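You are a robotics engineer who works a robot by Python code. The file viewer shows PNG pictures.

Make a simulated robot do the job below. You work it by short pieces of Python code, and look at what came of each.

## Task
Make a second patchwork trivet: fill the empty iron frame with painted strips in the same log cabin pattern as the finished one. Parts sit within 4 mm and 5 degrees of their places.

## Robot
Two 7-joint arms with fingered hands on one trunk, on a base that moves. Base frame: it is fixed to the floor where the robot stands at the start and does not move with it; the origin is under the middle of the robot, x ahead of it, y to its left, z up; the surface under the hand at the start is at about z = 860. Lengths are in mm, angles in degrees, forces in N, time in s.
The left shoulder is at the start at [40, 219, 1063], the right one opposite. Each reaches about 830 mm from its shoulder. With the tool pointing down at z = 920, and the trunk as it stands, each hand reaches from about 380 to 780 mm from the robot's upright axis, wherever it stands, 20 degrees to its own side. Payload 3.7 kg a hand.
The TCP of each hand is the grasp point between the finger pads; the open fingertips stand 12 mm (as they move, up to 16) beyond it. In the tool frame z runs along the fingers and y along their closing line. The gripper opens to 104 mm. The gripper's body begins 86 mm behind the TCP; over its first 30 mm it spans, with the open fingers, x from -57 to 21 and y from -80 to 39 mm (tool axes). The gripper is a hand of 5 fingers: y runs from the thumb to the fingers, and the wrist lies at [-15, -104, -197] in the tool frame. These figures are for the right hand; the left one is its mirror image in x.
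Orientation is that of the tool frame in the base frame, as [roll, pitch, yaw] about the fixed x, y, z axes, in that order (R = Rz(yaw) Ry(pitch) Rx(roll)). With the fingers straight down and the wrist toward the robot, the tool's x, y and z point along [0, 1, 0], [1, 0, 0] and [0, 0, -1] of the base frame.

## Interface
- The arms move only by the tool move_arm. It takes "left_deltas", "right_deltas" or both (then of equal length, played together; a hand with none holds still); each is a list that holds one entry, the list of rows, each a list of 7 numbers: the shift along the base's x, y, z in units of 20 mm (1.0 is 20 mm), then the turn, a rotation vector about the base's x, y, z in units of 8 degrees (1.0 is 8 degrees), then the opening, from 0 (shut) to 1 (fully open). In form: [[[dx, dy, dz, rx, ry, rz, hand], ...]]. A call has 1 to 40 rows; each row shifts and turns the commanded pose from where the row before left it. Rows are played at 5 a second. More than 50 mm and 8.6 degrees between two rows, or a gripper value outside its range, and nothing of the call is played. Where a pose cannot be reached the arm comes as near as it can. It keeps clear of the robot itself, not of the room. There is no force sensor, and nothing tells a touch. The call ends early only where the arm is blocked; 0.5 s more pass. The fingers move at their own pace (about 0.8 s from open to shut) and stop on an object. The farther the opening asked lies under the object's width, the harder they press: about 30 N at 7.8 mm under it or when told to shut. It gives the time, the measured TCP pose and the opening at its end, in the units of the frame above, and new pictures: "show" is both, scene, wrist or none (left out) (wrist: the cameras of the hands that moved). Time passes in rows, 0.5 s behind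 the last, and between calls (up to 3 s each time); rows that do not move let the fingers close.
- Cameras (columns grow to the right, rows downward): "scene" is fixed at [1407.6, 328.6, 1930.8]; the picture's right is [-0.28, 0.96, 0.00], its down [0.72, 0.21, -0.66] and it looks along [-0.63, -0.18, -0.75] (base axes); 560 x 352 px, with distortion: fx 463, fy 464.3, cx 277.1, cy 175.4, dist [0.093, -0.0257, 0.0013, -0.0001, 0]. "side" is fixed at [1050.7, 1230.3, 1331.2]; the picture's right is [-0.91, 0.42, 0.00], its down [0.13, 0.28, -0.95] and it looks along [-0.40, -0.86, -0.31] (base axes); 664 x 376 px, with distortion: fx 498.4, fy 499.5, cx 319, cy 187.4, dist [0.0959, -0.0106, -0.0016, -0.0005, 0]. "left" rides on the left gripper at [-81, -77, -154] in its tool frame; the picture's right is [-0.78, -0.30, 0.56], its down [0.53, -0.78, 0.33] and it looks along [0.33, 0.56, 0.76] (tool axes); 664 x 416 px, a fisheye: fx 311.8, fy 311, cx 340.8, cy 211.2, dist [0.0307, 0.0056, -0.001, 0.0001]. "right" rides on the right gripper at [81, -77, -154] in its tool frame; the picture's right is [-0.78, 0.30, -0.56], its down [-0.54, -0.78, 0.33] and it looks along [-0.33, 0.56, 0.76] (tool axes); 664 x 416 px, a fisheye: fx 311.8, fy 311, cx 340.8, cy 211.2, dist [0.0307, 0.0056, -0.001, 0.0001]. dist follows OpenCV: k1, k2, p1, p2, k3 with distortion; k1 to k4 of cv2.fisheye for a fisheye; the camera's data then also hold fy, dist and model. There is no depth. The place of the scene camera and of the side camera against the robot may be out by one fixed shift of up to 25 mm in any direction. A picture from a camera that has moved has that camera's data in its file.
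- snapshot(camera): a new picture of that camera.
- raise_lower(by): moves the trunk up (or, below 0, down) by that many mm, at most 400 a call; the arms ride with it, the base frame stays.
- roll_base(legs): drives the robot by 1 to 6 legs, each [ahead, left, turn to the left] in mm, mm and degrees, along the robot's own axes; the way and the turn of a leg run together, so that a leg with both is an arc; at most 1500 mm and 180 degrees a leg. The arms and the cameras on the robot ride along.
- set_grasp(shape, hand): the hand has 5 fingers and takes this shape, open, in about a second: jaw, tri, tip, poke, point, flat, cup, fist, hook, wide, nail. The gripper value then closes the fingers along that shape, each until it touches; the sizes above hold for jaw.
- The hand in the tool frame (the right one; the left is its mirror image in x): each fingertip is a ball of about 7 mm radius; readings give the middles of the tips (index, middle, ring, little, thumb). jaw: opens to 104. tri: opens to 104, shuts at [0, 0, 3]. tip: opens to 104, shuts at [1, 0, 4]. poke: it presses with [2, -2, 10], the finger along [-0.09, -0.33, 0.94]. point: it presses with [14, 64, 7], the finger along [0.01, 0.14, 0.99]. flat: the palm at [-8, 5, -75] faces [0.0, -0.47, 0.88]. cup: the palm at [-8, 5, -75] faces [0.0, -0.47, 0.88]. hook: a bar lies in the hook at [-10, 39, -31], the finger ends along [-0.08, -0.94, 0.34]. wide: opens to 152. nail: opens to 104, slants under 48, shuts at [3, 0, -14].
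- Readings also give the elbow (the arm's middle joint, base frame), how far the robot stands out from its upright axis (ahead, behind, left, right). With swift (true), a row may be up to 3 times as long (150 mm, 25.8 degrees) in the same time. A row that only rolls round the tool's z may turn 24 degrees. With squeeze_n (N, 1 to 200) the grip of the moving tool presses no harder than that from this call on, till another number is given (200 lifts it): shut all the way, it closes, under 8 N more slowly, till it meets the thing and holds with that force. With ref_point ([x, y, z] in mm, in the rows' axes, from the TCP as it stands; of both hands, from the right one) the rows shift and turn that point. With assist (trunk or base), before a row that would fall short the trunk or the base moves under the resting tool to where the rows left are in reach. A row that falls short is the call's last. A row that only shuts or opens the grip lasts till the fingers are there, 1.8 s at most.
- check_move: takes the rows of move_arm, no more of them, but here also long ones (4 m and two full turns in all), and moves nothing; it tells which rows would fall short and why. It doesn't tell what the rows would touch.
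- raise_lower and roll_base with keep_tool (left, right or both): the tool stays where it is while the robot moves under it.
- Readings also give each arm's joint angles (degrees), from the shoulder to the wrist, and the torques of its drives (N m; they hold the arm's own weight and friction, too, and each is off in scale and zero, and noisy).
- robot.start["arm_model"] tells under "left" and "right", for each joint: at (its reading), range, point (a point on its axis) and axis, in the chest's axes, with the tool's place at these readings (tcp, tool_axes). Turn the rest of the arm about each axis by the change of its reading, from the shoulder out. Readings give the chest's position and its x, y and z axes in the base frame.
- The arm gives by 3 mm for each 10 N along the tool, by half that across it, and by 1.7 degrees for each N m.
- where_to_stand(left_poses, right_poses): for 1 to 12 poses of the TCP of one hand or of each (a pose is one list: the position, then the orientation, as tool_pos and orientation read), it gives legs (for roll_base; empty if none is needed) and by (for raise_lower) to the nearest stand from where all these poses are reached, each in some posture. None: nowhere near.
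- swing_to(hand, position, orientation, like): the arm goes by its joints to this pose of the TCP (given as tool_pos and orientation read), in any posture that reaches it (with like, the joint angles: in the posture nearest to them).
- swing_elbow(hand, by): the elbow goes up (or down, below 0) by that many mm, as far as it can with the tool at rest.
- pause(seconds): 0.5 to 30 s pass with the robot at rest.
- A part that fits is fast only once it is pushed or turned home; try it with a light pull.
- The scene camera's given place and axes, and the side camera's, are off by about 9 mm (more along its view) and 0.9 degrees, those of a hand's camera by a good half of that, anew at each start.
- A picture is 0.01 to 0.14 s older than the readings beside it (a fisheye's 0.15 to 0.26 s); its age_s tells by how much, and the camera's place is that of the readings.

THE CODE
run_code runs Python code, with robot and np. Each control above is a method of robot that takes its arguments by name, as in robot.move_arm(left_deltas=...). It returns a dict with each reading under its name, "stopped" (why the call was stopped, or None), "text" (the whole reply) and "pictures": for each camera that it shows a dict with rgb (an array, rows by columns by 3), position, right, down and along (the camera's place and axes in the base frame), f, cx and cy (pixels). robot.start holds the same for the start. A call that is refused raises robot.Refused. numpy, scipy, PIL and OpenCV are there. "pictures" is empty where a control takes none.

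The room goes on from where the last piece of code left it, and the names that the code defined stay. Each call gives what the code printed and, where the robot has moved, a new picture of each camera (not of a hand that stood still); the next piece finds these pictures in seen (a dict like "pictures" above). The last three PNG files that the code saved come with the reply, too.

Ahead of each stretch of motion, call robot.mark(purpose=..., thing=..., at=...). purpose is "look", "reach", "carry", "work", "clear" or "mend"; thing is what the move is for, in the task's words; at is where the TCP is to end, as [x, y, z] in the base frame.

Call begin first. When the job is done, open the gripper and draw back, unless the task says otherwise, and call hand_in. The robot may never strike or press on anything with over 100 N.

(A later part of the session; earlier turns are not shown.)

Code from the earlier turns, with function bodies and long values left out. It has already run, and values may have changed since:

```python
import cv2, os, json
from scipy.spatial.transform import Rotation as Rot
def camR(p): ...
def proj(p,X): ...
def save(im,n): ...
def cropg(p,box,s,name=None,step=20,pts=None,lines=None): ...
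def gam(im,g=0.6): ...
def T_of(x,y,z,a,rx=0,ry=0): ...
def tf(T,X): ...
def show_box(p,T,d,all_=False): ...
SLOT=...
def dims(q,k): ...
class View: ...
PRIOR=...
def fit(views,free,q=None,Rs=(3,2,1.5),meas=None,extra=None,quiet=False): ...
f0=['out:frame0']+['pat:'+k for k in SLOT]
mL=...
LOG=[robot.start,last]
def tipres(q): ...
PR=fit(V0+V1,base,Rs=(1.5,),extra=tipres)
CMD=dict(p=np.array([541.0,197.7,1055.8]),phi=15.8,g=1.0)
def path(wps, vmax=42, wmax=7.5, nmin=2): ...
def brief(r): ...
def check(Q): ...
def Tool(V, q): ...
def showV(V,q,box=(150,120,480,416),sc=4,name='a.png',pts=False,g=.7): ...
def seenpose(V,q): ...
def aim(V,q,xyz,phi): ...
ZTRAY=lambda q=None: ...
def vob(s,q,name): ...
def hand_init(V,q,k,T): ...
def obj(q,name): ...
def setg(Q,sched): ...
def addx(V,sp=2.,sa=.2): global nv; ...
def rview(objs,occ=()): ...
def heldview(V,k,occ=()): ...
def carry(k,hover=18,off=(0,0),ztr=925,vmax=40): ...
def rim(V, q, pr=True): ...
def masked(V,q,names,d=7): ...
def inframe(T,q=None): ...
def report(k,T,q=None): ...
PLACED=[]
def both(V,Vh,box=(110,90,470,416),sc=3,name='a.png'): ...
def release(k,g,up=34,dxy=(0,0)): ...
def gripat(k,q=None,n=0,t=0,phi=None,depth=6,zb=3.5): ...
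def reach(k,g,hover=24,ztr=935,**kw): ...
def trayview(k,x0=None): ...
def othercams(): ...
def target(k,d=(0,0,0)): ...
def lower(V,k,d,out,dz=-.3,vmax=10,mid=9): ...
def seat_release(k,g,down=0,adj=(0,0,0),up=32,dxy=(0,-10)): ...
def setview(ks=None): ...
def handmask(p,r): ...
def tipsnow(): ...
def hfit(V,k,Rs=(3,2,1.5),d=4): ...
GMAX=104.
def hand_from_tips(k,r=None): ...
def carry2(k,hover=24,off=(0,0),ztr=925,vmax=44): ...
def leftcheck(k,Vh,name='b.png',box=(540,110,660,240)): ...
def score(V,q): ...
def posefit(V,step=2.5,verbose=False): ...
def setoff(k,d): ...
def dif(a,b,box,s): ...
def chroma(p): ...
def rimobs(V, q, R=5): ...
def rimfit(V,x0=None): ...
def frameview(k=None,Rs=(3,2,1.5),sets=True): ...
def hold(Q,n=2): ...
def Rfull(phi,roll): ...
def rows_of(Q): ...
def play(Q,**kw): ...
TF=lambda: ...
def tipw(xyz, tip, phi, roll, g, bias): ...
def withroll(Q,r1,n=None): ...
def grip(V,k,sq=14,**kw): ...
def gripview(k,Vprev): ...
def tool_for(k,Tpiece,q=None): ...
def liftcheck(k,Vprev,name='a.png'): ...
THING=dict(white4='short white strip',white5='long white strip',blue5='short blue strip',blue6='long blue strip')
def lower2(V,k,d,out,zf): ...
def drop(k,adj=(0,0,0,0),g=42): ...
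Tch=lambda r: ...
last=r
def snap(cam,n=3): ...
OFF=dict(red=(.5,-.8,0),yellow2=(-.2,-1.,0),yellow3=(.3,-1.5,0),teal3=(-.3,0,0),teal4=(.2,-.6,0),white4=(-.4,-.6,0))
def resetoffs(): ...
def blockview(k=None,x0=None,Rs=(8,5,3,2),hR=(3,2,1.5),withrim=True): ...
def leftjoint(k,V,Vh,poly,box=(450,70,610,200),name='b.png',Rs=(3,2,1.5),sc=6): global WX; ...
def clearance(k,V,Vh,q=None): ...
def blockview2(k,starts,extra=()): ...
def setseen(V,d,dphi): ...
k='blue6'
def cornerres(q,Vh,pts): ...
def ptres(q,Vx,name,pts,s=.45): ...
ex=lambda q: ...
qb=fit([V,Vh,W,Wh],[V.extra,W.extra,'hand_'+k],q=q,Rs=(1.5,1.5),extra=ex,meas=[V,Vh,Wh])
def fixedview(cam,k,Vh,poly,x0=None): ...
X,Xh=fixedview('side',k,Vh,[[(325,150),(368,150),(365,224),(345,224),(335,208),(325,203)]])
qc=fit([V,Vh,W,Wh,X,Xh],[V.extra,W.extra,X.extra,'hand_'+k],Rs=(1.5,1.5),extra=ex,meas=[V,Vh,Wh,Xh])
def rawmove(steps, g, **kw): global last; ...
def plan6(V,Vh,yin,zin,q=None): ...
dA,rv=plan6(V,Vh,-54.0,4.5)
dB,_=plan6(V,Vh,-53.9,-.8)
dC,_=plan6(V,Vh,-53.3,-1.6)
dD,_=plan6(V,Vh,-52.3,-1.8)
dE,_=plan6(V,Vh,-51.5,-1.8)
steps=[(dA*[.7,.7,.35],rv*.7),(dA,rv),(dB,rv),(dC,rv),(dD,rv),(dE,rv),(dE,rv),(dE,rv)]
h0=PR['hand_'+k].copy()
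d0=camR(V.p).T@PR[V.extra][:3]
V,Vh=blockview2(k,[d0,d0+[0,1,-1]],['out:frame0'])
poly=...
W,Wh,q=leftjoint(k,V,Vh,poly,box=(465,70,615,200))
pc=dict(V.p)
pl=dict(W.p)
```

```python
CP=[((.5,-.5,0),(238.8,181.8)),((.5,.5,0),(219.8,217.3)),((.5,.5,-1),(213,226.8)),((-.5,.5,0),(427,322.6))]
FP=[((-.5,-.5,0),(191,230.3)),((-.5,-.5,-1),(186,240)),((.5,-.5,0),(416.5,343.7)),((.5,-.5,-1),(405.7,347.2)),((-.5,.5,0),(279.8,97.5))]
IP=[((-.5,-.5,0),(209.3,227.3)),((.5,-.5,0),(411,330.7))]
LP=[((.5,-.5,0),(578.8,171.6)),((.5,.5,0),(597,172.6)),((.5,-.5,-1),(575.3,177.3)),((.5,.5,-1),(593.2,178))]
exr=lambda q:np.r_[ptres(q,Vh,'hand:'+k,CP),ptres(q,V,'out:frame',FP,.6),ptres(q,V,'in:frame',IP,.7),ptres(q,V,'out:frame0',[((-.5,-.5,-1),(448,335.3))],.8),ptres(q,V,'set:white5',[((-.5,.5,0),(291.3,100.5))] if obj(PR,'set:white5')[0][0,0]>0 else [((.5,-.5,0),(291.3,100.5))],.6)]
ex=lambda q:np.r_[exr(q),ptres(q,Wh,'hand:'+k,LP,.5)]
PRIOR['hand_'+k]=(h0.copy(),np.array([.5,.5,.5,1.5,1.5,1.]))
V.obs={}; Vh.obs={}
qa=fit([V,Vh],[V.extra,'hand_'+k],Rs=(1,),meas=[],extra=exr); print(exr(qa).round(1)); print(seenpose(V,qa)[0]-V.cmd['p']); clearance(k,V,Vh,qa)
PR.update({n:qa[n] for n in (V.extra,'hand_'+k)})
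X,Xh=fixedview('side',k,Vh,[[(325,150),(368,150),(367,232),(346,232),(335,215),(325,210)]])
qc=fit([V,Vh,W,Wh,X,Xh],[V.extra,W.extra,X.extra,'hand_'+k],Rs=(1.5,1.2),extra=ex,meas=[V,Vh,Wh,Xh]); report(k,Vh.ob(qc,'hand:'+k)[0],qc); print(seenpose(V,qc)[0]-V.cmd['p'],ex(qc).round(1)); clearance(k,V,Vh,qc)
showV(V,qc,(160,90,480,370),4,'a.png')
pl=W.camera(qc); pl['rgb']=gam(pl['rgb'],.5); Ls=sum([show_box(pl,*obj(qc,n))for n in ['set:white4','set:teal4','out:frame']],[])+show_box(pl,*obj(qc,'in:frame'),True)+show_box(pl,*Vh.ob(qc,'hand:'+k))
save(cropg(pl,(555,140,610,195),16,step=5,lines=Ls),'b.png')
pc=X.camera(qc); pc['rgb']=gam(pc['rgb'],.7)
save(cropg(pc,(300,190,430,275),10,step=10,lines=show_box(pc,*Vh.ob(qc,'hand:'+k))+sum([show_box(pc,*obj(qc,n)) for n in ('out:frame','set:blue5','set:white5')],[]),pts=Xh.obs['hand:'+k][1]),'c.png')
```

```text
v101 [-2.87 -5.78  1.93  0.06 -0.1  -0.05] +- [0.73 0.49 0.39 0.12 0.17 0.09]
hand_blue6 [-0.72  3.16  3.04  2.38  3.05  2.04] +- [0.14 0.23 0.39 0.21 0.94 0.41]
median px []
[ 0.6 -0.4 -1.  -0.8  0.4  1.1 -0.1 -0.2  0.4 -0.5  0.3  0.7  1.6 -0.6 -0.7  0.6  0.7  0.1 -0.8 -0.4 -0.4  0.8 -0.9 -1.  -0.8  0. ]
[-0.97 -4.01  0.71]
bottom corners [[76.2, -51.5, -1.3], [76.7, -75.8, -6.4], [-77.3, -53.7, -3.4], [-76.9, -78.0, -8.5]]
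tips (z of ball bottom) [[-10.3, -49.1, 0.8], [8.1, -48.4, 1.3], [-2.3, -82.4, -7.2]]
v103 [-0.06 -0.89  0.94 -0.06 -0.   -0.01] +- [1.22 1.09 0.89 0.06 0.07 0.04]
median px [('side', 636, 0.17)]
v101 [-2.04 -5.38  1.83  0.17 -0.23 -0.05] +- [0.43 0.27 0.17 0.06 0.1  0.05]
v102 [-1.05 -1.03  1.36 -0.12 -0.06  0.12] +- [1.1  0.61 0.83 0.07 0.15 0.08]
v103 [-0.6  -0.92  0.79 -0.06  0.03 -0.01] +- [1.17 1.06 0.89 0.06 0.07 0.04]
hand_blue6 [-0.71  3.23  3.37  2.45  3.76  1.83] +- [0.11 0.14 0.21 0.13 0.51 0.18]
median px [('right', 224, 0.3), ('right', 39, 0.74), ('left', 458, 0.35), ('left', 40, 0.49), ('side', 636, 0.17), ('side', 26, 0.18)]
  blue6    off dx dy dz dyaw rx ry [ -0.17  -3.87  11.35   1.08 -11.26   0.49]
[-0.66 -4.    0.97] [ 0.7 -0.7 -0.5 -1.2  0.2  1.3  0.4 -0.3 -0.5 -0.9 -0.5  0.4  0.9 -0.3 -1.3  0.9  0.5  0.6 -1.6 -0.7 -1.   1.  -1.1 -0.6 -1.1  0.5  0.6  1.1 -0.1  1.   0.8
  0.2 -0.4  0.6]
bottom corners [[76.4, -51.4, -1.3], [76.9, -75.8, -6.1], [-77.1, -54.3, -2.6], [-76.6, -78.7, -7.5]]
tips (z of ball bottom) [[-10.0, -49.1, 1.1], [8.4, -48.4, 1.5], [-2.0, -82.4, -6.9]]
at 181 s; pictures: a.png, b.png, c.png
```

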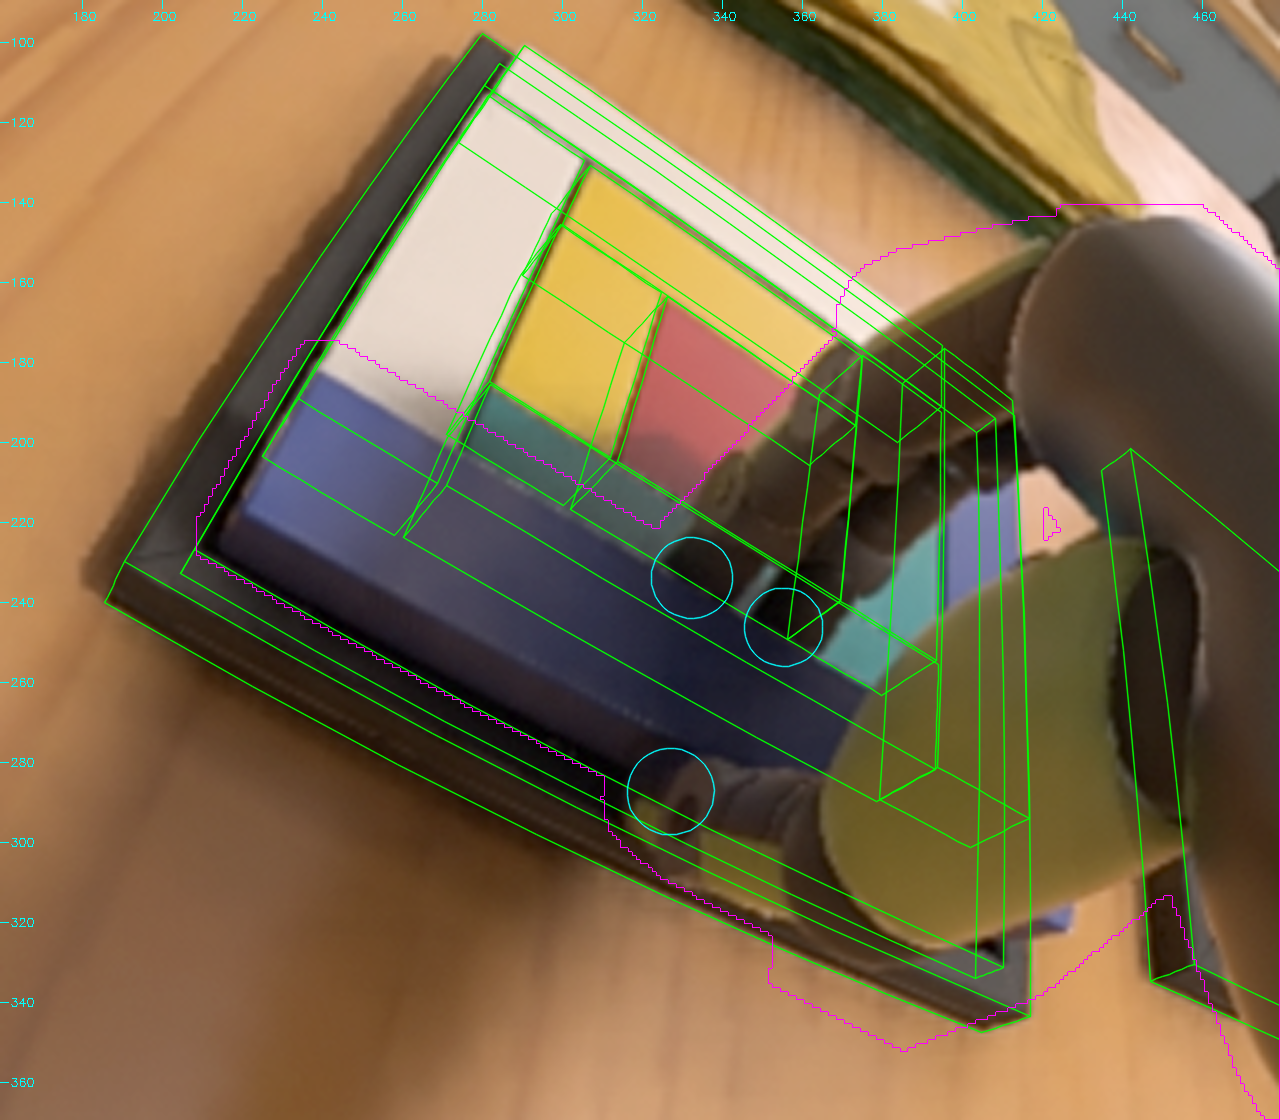

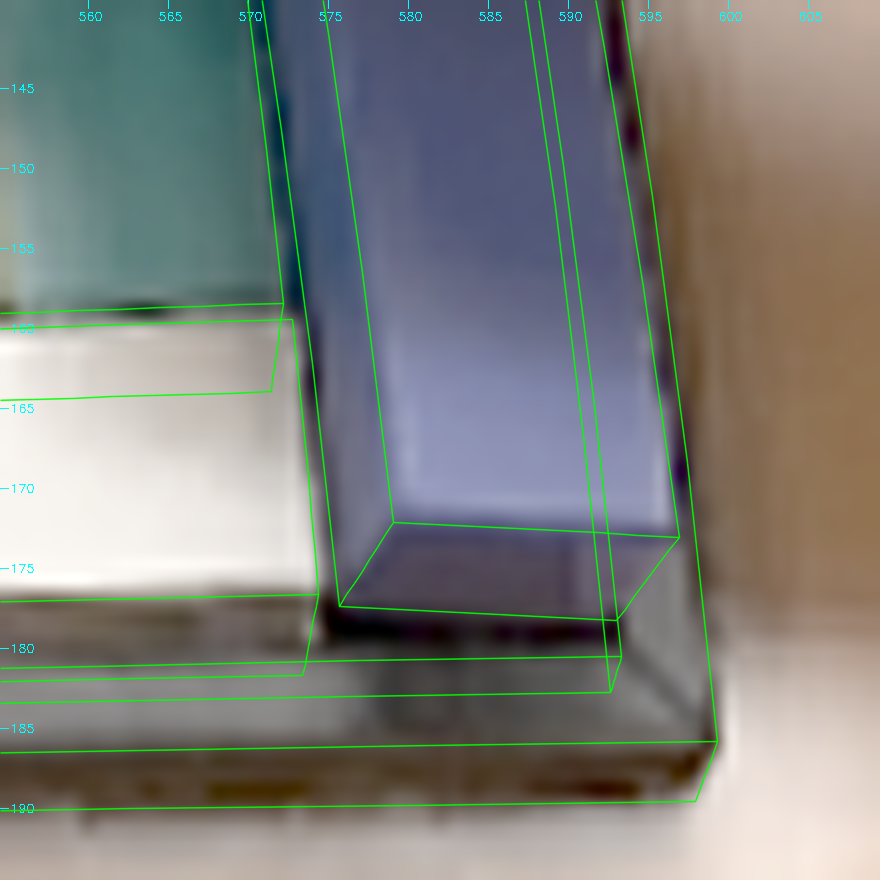

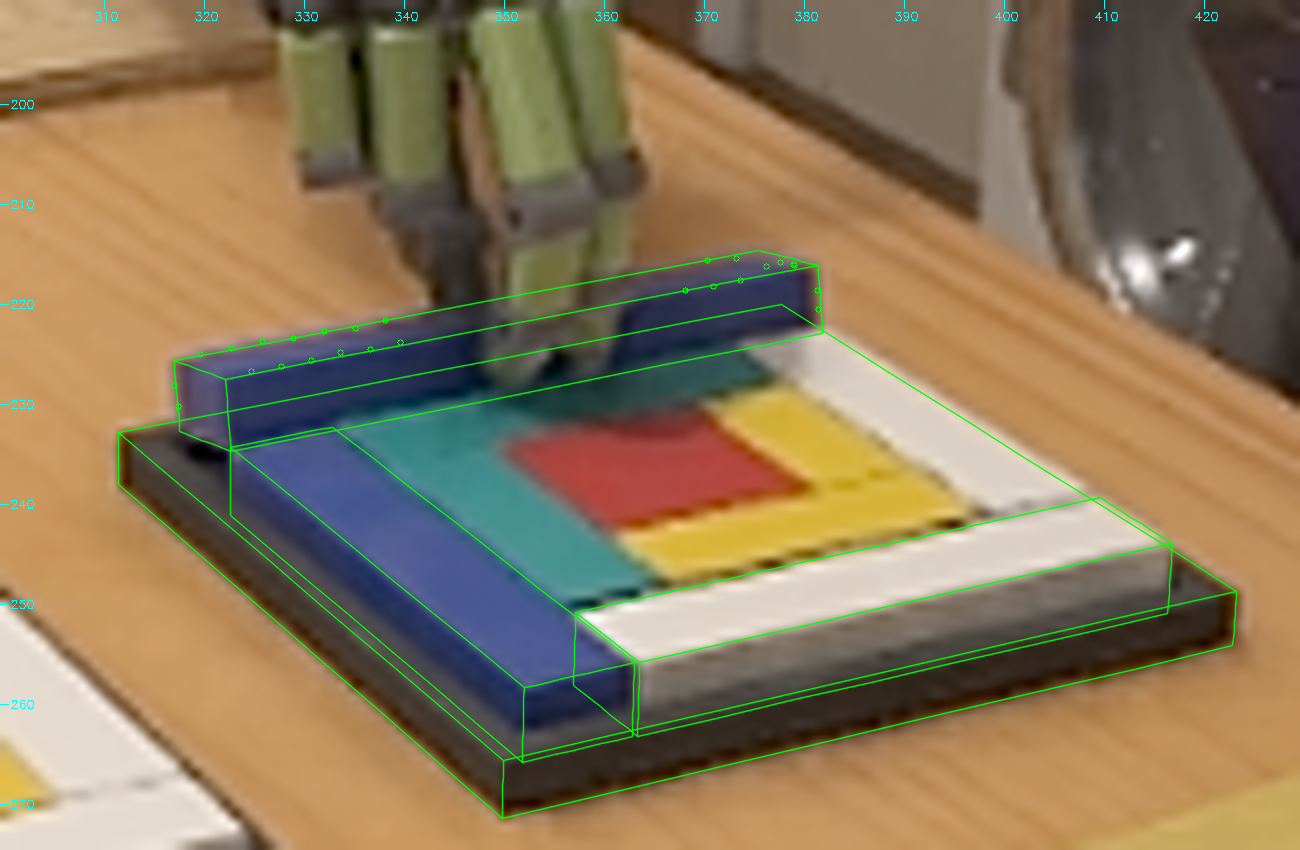

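```python
PR.update({n:qc[n] for n in (V.extra,W.extra,'hand_'+k)})
d=np.array([.2,1.4,0]); rv=np.array([0,0,-1.05])
rawmove([(d*.5,rv*.6),(d,rv),(d,rv),(d,rv)],[0]*4)
Vp,Wp=V,W
R_=snap('right'); L=snap('left')
pc=dict(R_); pc['rgb']=gam(pc['rgb'],.4)
save(np.hstack([cropg(pc,(180,170,260,260),10,step=10),cropg(pc,(390,270,470,360),10,step=10)]),'a.png')
save(cropg(pc,(265,90,345,180),10,step=10),'b.png')
pl=dict(L); pl['rgb']=gam(pl['rgb'],.5); save(cropg(pl,(555,140,610,195),16,step=5),'c.png')
```

```text
t 182.3 stopped None | pos [557.2, 315.7, 891.7] cmd [556.8 319.6 890.3] | ori [165.2, -2.0, -180.0] cmd yaw 180.0 | gap 16.0 cmd 0.0
  tips [[9.3, 14.1, 5.2], [-9.1, 15.3, 4.4], [-25.0, -4.3, -66.8], [-37.5, -5.4, -69.7], [0.5, -19.9, 4.1]] 
  q [93.3, 41.0, -96.3, 95.0, 94.7, -33.9, -0.9] elbow [554.8, -129.6, 1074.9] chest [76.0, 36.7, 1064.8]
at 182 s; pictures: scene, side, a.png, b.png, c.png
```

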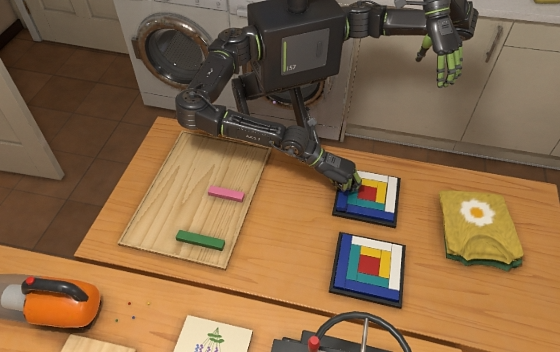

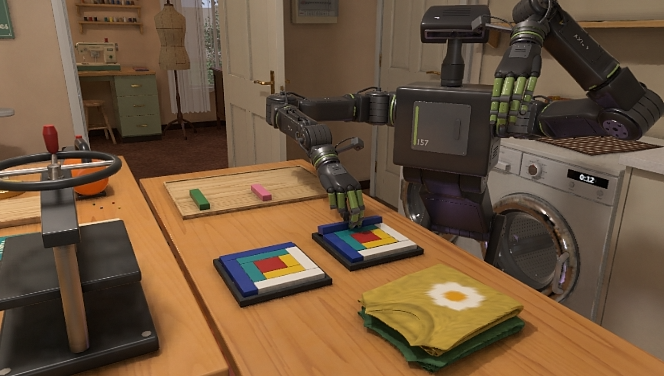

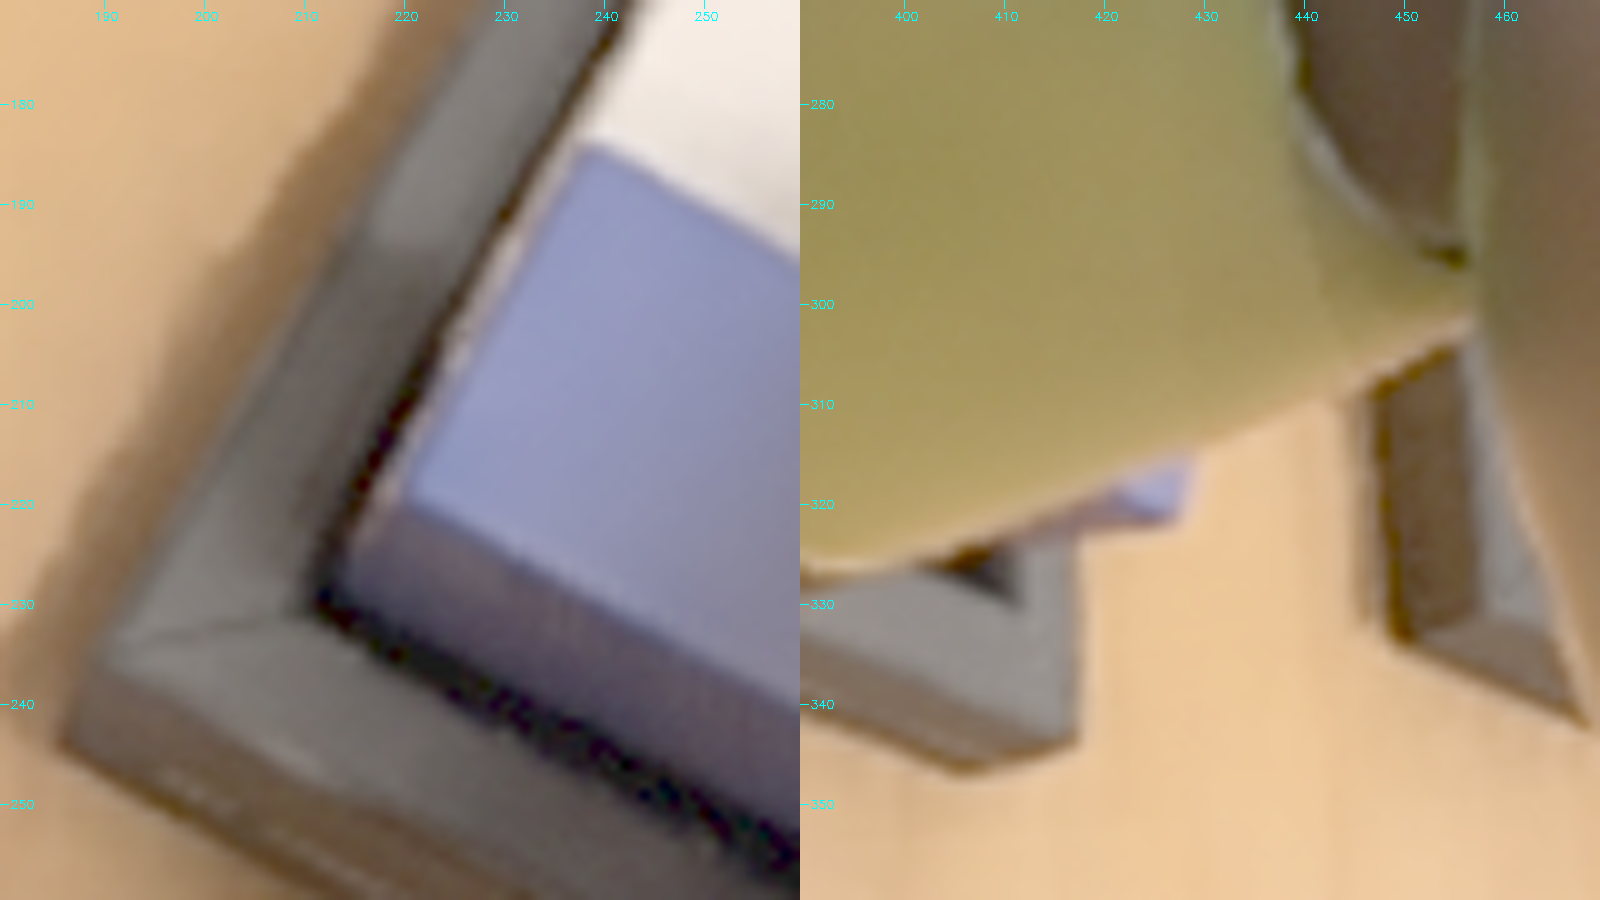

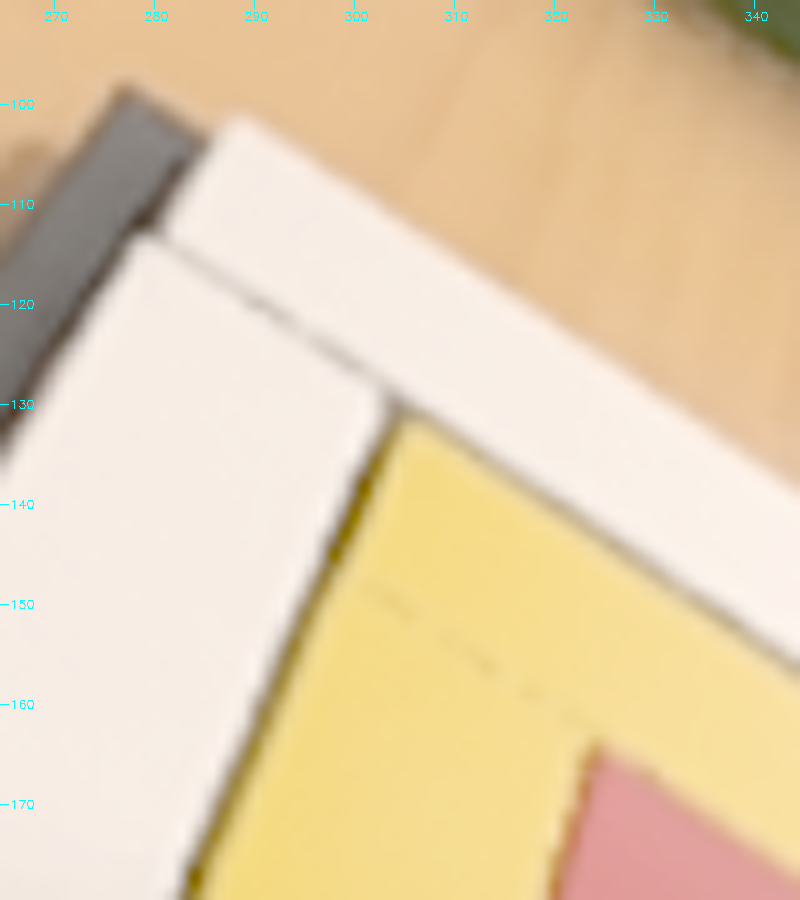

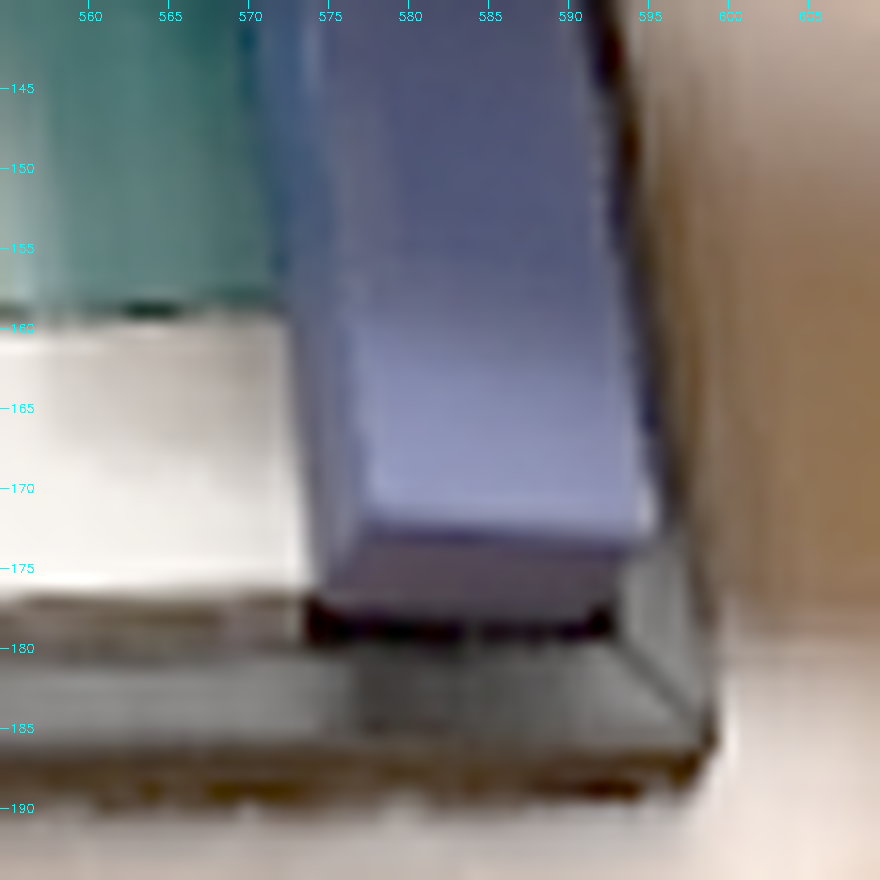

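```python
z=np.zeros(3); rawmove([(z,z)]*3,[56]*3)
PLACED.append(k); OFF.update(blue6=(0,-.7,0),white4=(-.4,-.4,0)); resetoffs()
R_=snap('right'); L=snap('left'); S=snap('side')
save(cropg({**R_,'rgb':gam(R_['rgb'],.45)},(170,85,480,360),4,step=10),'a.png')
save(cropg({**L,'rgb':gam(L['rgb'],.55)},(465,70,615,200),8,step=10),'b.png')
save(cropg({**S,'rgb':gam(S['rgb'],.7)},(300,190,430,275),10,step=10),'c.png')
```

```text
t 184.2 stopped None | pos [557.5, 316.0, 891.3] cmd [556.8 319.6 890.3] | ori [165.2, -2.0, -180.0] cmd yaw 180.0 | gap 56.3 cmd 56.0
  tips [[9.1, 34.6, 4.0], [-8.7, 35.3, 4.2], [-25.6, -6.8, -56.7], [-35.7, -8.6, -62.5], [-0.7, -35.7, 2.8]] 
  q [93.2, 41.0, -96.2, 94.9, 94.8, -33.9, -1.1] elbow [553.8, -129.9, 1075.4] chest [75.9, 36.8, 1064.8]
at 184 s; pictures: scene, right, side, a.png, b.png, c.png
```

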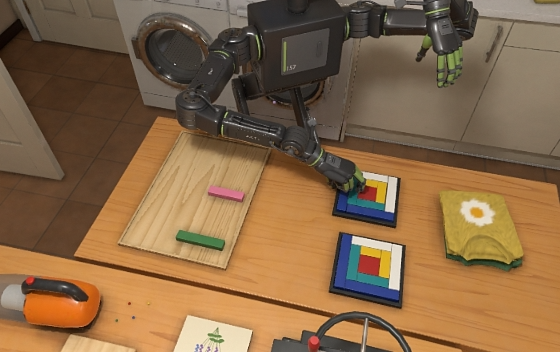

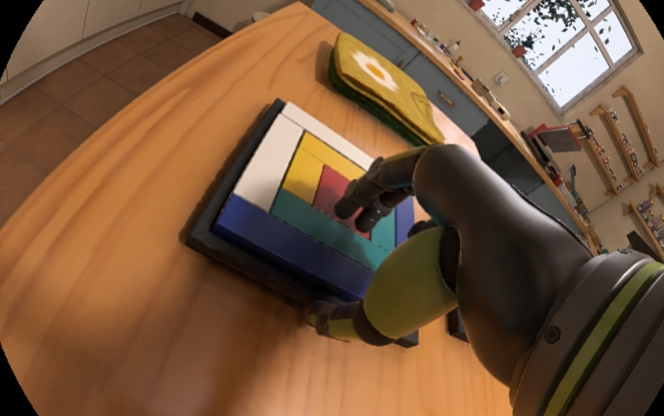

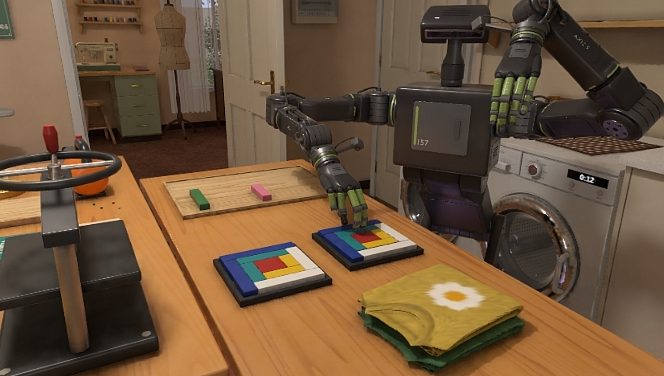

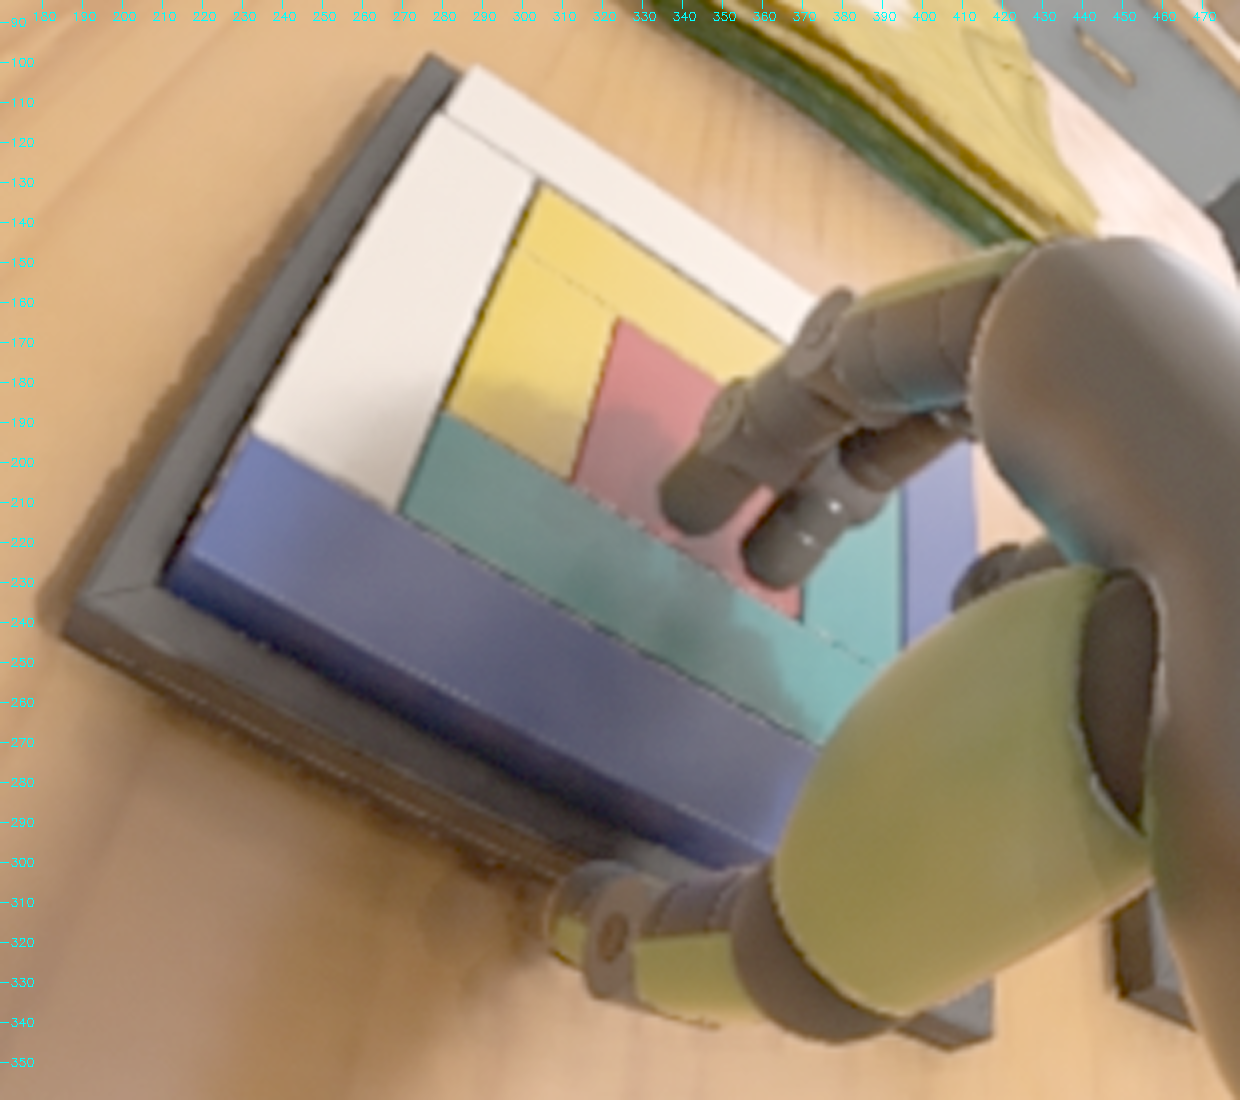

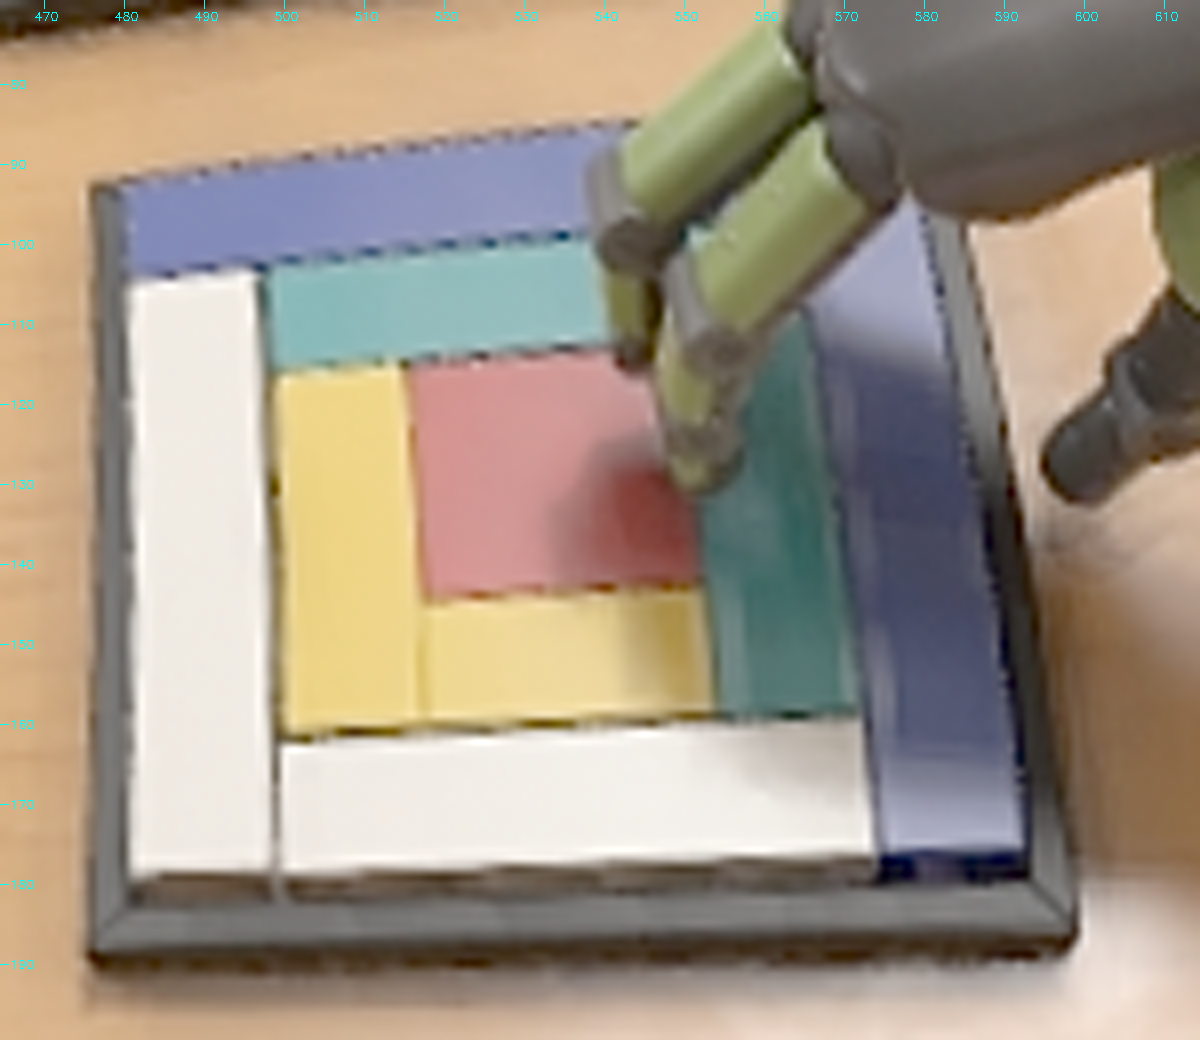

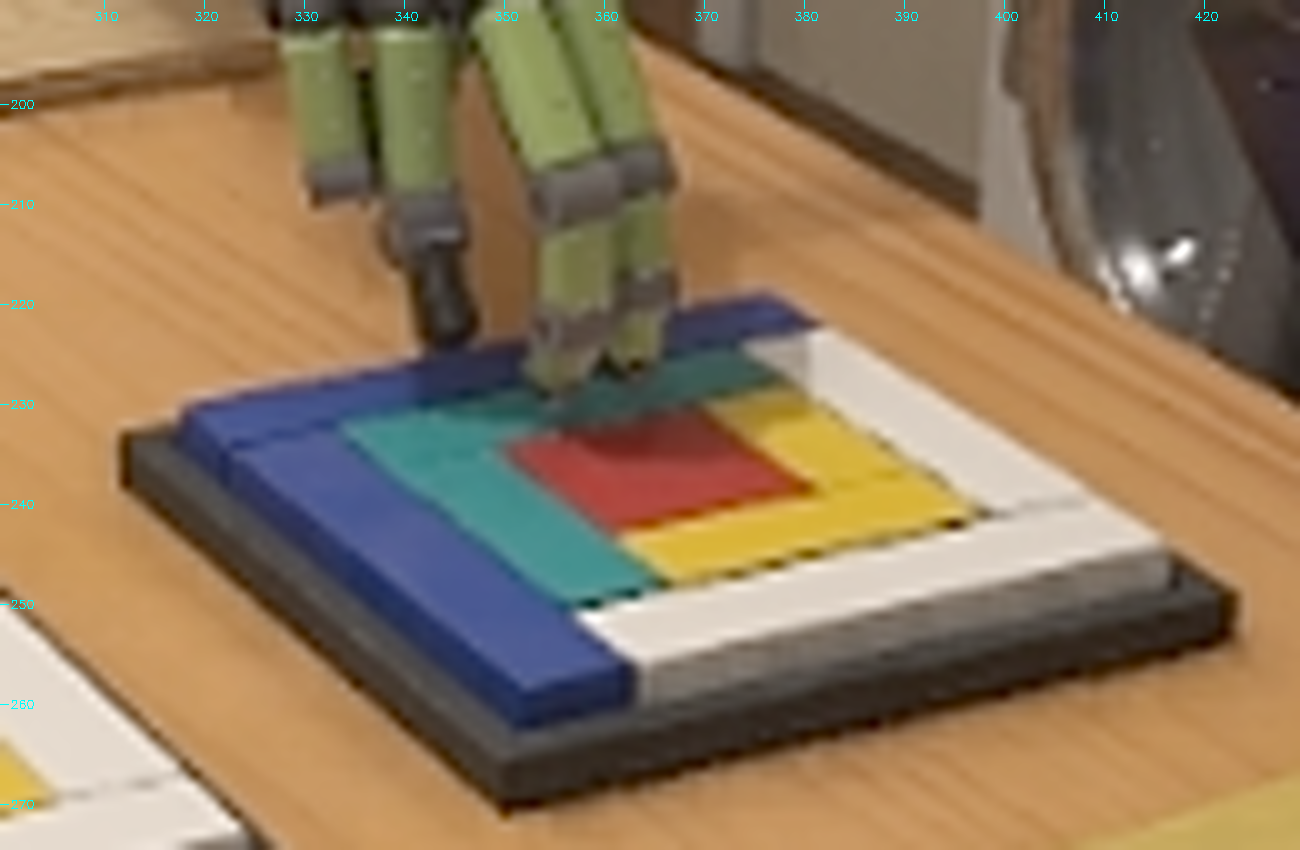

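```python
s=CMD['p']; a=CMD['phi']; e=np.array([510.,180,1010])
Q=path([(s[0],s[1]-2,s[2]+30,a,0),(s[0]-15,s[1]-45,s[2]+80,a-10,0),(*e,62,0)],vmax=38); Q=setg(Q,[(3,104)]); Q=hold(withroll(Q,0),2); print(Q.round(1))
r=robot.check_move(right_deltas=rows_of(Q)); print(r['text']); assert 'every row is in reach' in r['text']
robot.mark(purpose='clear',thing=THING[k],at=[float(x) for x in e])
play(Q)
R_=snap('right'); L=snap('left'); S=snap('side')
save(cropg({**L,'rgb':gam(L['rgb'],.65)},(445,0,625,205),6,step=10),'b.png')
save(cropg({**S,'rgb':gam(S['rgb'],.7)},(200,205,435,315),6,step=10),'c.png')
```

```text
[[ 556.8  319.4  898.4   90.    56.   -13.1]
 [ 556.7  317.2  922.6   90.    56.   -11.2]
 [ 550.1  297.8  951.2   85.5   56.    -9.4]
 [ 540.6  271.1  972.7   79.3  104.    -7.5]
 [ 530.5  241.4  989.7   73.3  104.    -5.6]
 [ 519.9  209.8 1002.3   67.4  104.    -3.8]
 [ 512.5  187.5 1008.4   63.3  104.    -1.9]
 [ 510.   180.  1010.    62.   104.     0. ]
 [ 510.   180.  1010.    62.   104.     0. ]
 [ 510.   180.  1010.    62.   104.     0. ]]
every row is in reach
right fingertips at the last pose, as now bent (base frame): [[519.0, 212.0, 1007.0], [535.0, 203.0, 1006.0], [530.0, 158.0, 1066.0], [540.0, 152.0, 1072.0], [493.0, 145.0, 1008.0]]
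t 186.5 stopped None | pos [510.1, 174.4, 1010.8] cmd [ 510.  180. 1010.] | ori [-179.8, -1.8, 151.4] cmd yaw 152.0 | gap 96.5 cmd 104.0
  tips [[9.1, 58.0, 2.7], [-8.3, 59.4, 4.4], [-25.6, -6.8, -56.7], [-35.7, -8.6, -62.5], [0.3, -59.7, 1.7]] 
  q [122.0, 53.4, -98.5, 119.7, 91.4, -67.2, 44.8] elbow [520.2, -213.2, 1171.0] chest [75.8, 36.5, 1065.0]
at 192 s; pictures: scene, right, side, b.png, c.png
```

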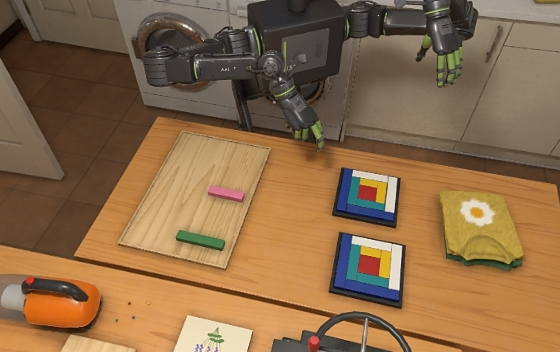

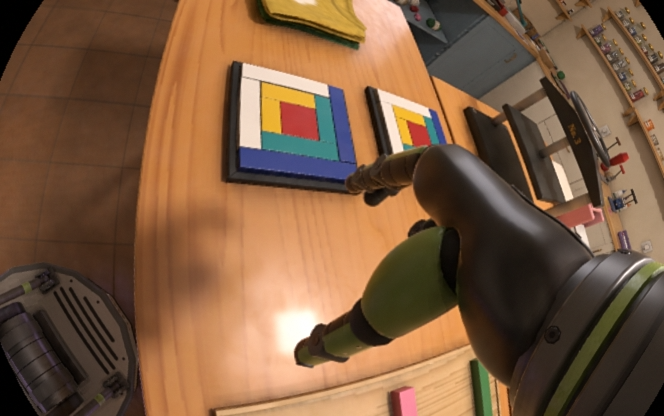

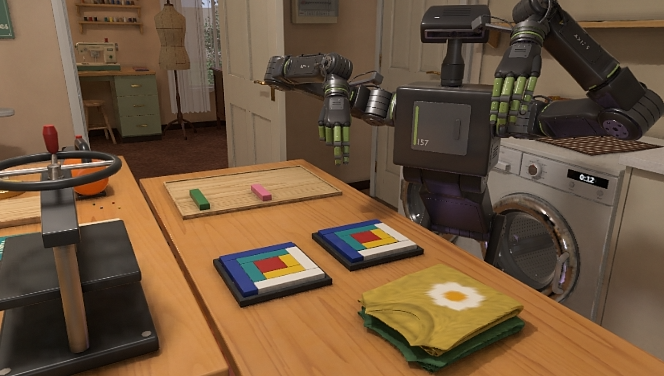

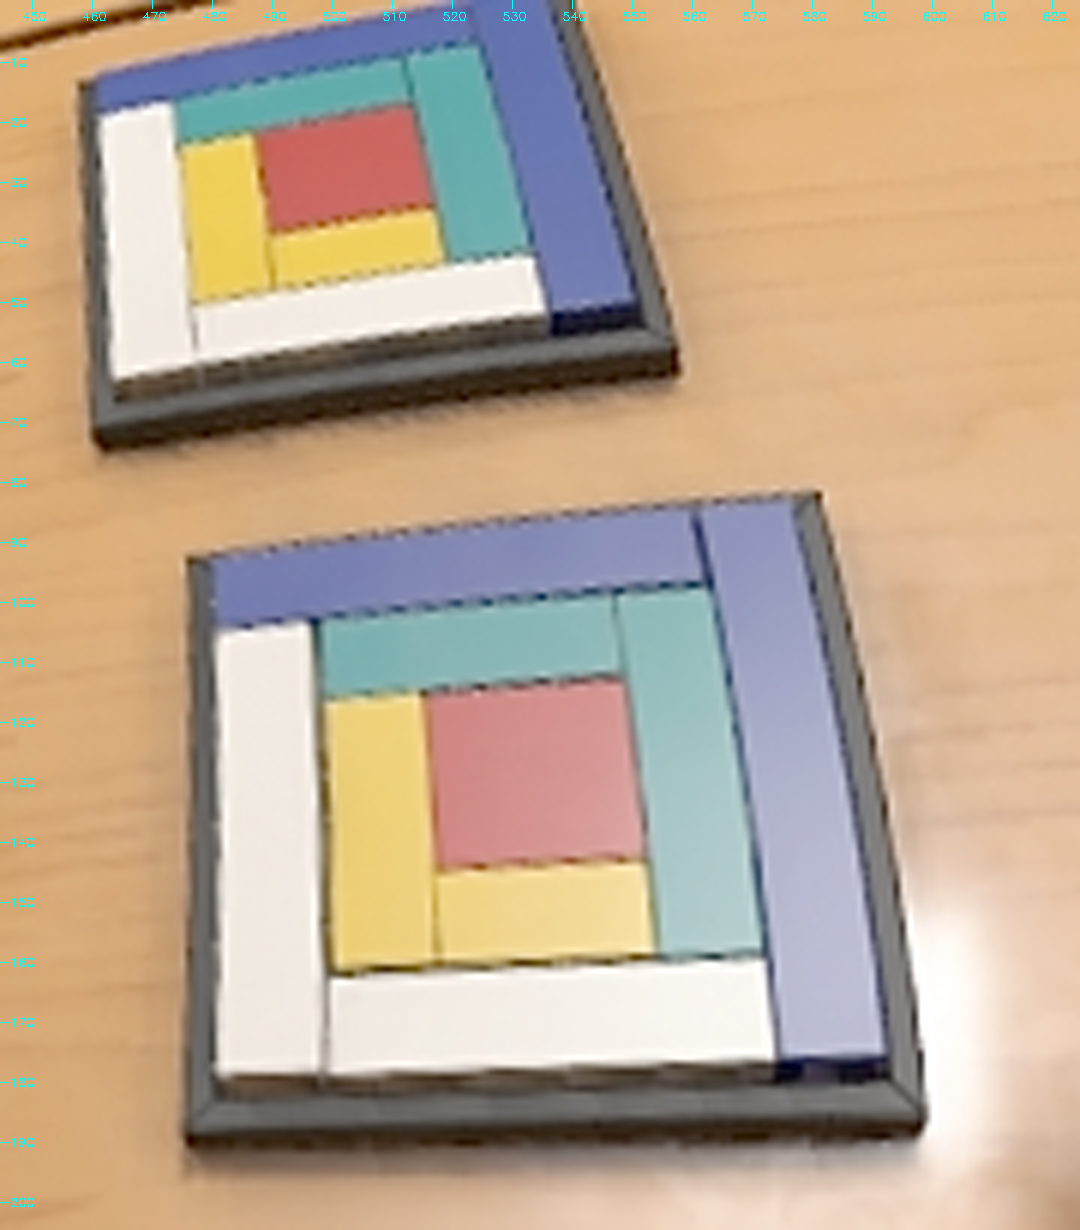

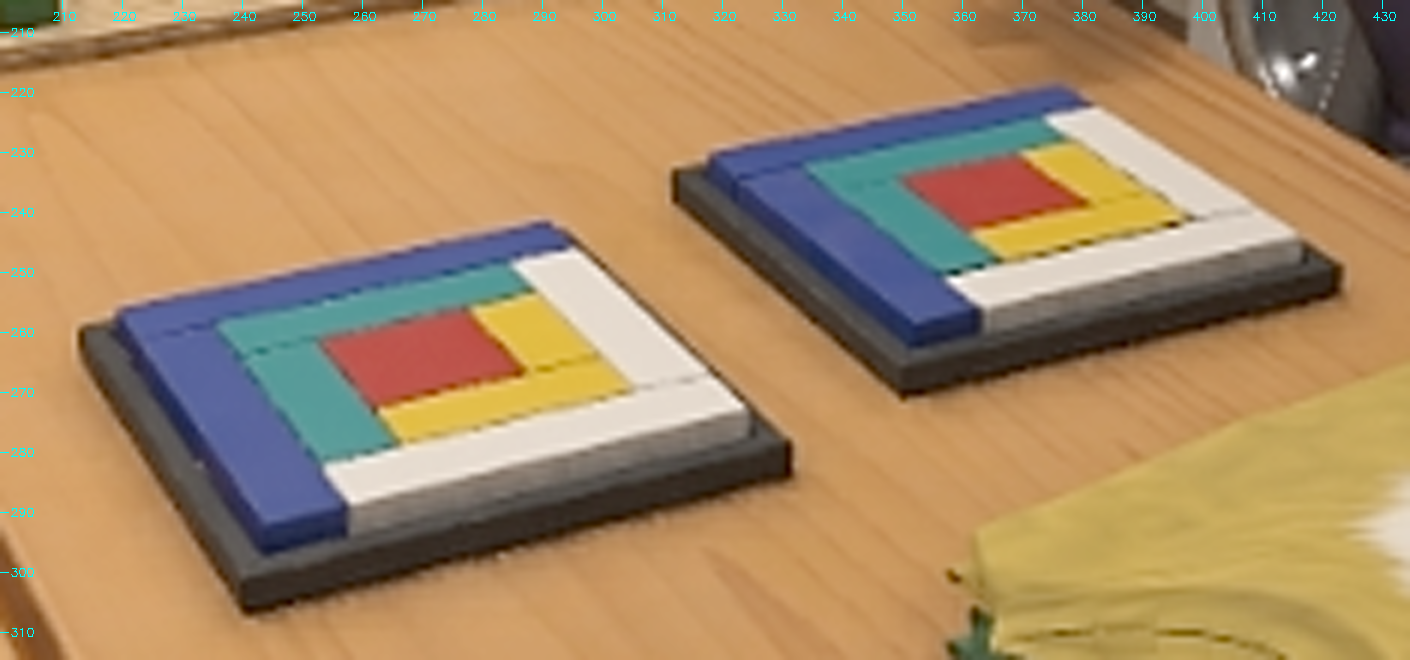

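```python
so=['set:'+s for s in PLACED]; objs=['out:frame']+f0+so
views=[]
for cam in ('left','right','side','scene'):
    P=snap(cam); m={'left':mL,'right':handmask(P,last) if cam=='right' else None}.get(cam)
    X=View(cam,P,objs,m); addx(X,4,.2); X.r=last; PR.update(fit([X],[X.extra],Rs=(5,3,2,1.5) if cam in('left','right') else (2,1.5),quiet=True)); views.append(X)
q=fit(views,[X.extra for X in views]+['set_'+s for s in PLACED]+['frame'],Rs=(2,1.5,1.2),quiet=True)
print('frame',q['frame'],PR['frame'],[(X.cam,round(float(np.median(np.abs(X.res(q,True)))),2)) for X in views])
for s in PLACED: report(s,obj(q,'set:'+s)[0],q)
# top-down views of both trivets from the scene and left cameras
def top(X,name,sc=3):
    T=T_of(*q[name][:2],q['zt'][0]+q['FF'][0]+q['H'][0],q[name][2]); g=np.arange(95,-95,-1/sc); A,B=np.meshgrid(g,g,indexing='ij')
    uv=proj(X.camera(q),tf(T,np.c_[A.ravel(),B.ravel(),0*A.ravel()])).reshape(*A.shape,2).astype(np.float32)
    im=cv2.remap(gam(X.p['rgb'],.75),uv[...,0],uv[...,1],cv2.INTER_CUBIC)
    for s in PLACED:
        u,v,a=SLOT[s]; C=tf(T_of(u*q['U'][0],v*q['U'][0],0,a),np.array([[.5,.5,0],[.5,-.5,0],[-.5,-.5,0],[-.5,.5,0]])*dims(q,s))
        cv2.polylines(im,[np.round((95-C[:,[1,0]])*sc).astype(np.int32)],True,(0,255,0),1,cv2.LINE_AA)
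    return im
save(np.vstack([np.hstack([top(X,'frame0'),top(X,'frame')]) for X in (views[3],views[0])]),'a.png')
```

```text
frame [555.7  378.48   1.76] [554.97 378.37   1.65] [('left', 0.22), ('right', 0.21), ('side', 0.16), ('scene', 0.19)]
  red      off dx dy dz dyaw rx ry [-0.57 -0.79  0.   -0.02  0.    0.  ]
  yellow2  off dx dy dz dyaw rx ry [-0.2  -0.18  0.   -0.6   0.    0.  ]
  yellow3  off dx dy dz dyaw rx ry [0.24 1.21 0.   0.22 0.   0.  ]
  teal3    off dx dy dz dyaw rx ry [-0.39  1.24  0.   -0.22  0.    0.  ]
  teal4    off dx dy dz dyaw rx ry [-0.93 -0.1   0.    0.18  0.    0.  ]
  white4   off dx dy dz dyaw rx ry [-0.28 -1.11  0.    0.13  0.    0.  ]
  white5   off dx dy dz dyaw rx ry [0.55 0.43 0.   0.25 0.   0.  ]
  blue5    off dx dy dz dyaw rx ry [ 0.5   0.78  0.   -2.09  0.    0.  ]
  blue6    off dx dy dz dyaw rx ry [ 0.72  0.32  0.   -0.01  0.    0.  ]
at 202 s; pictures: a.png
```

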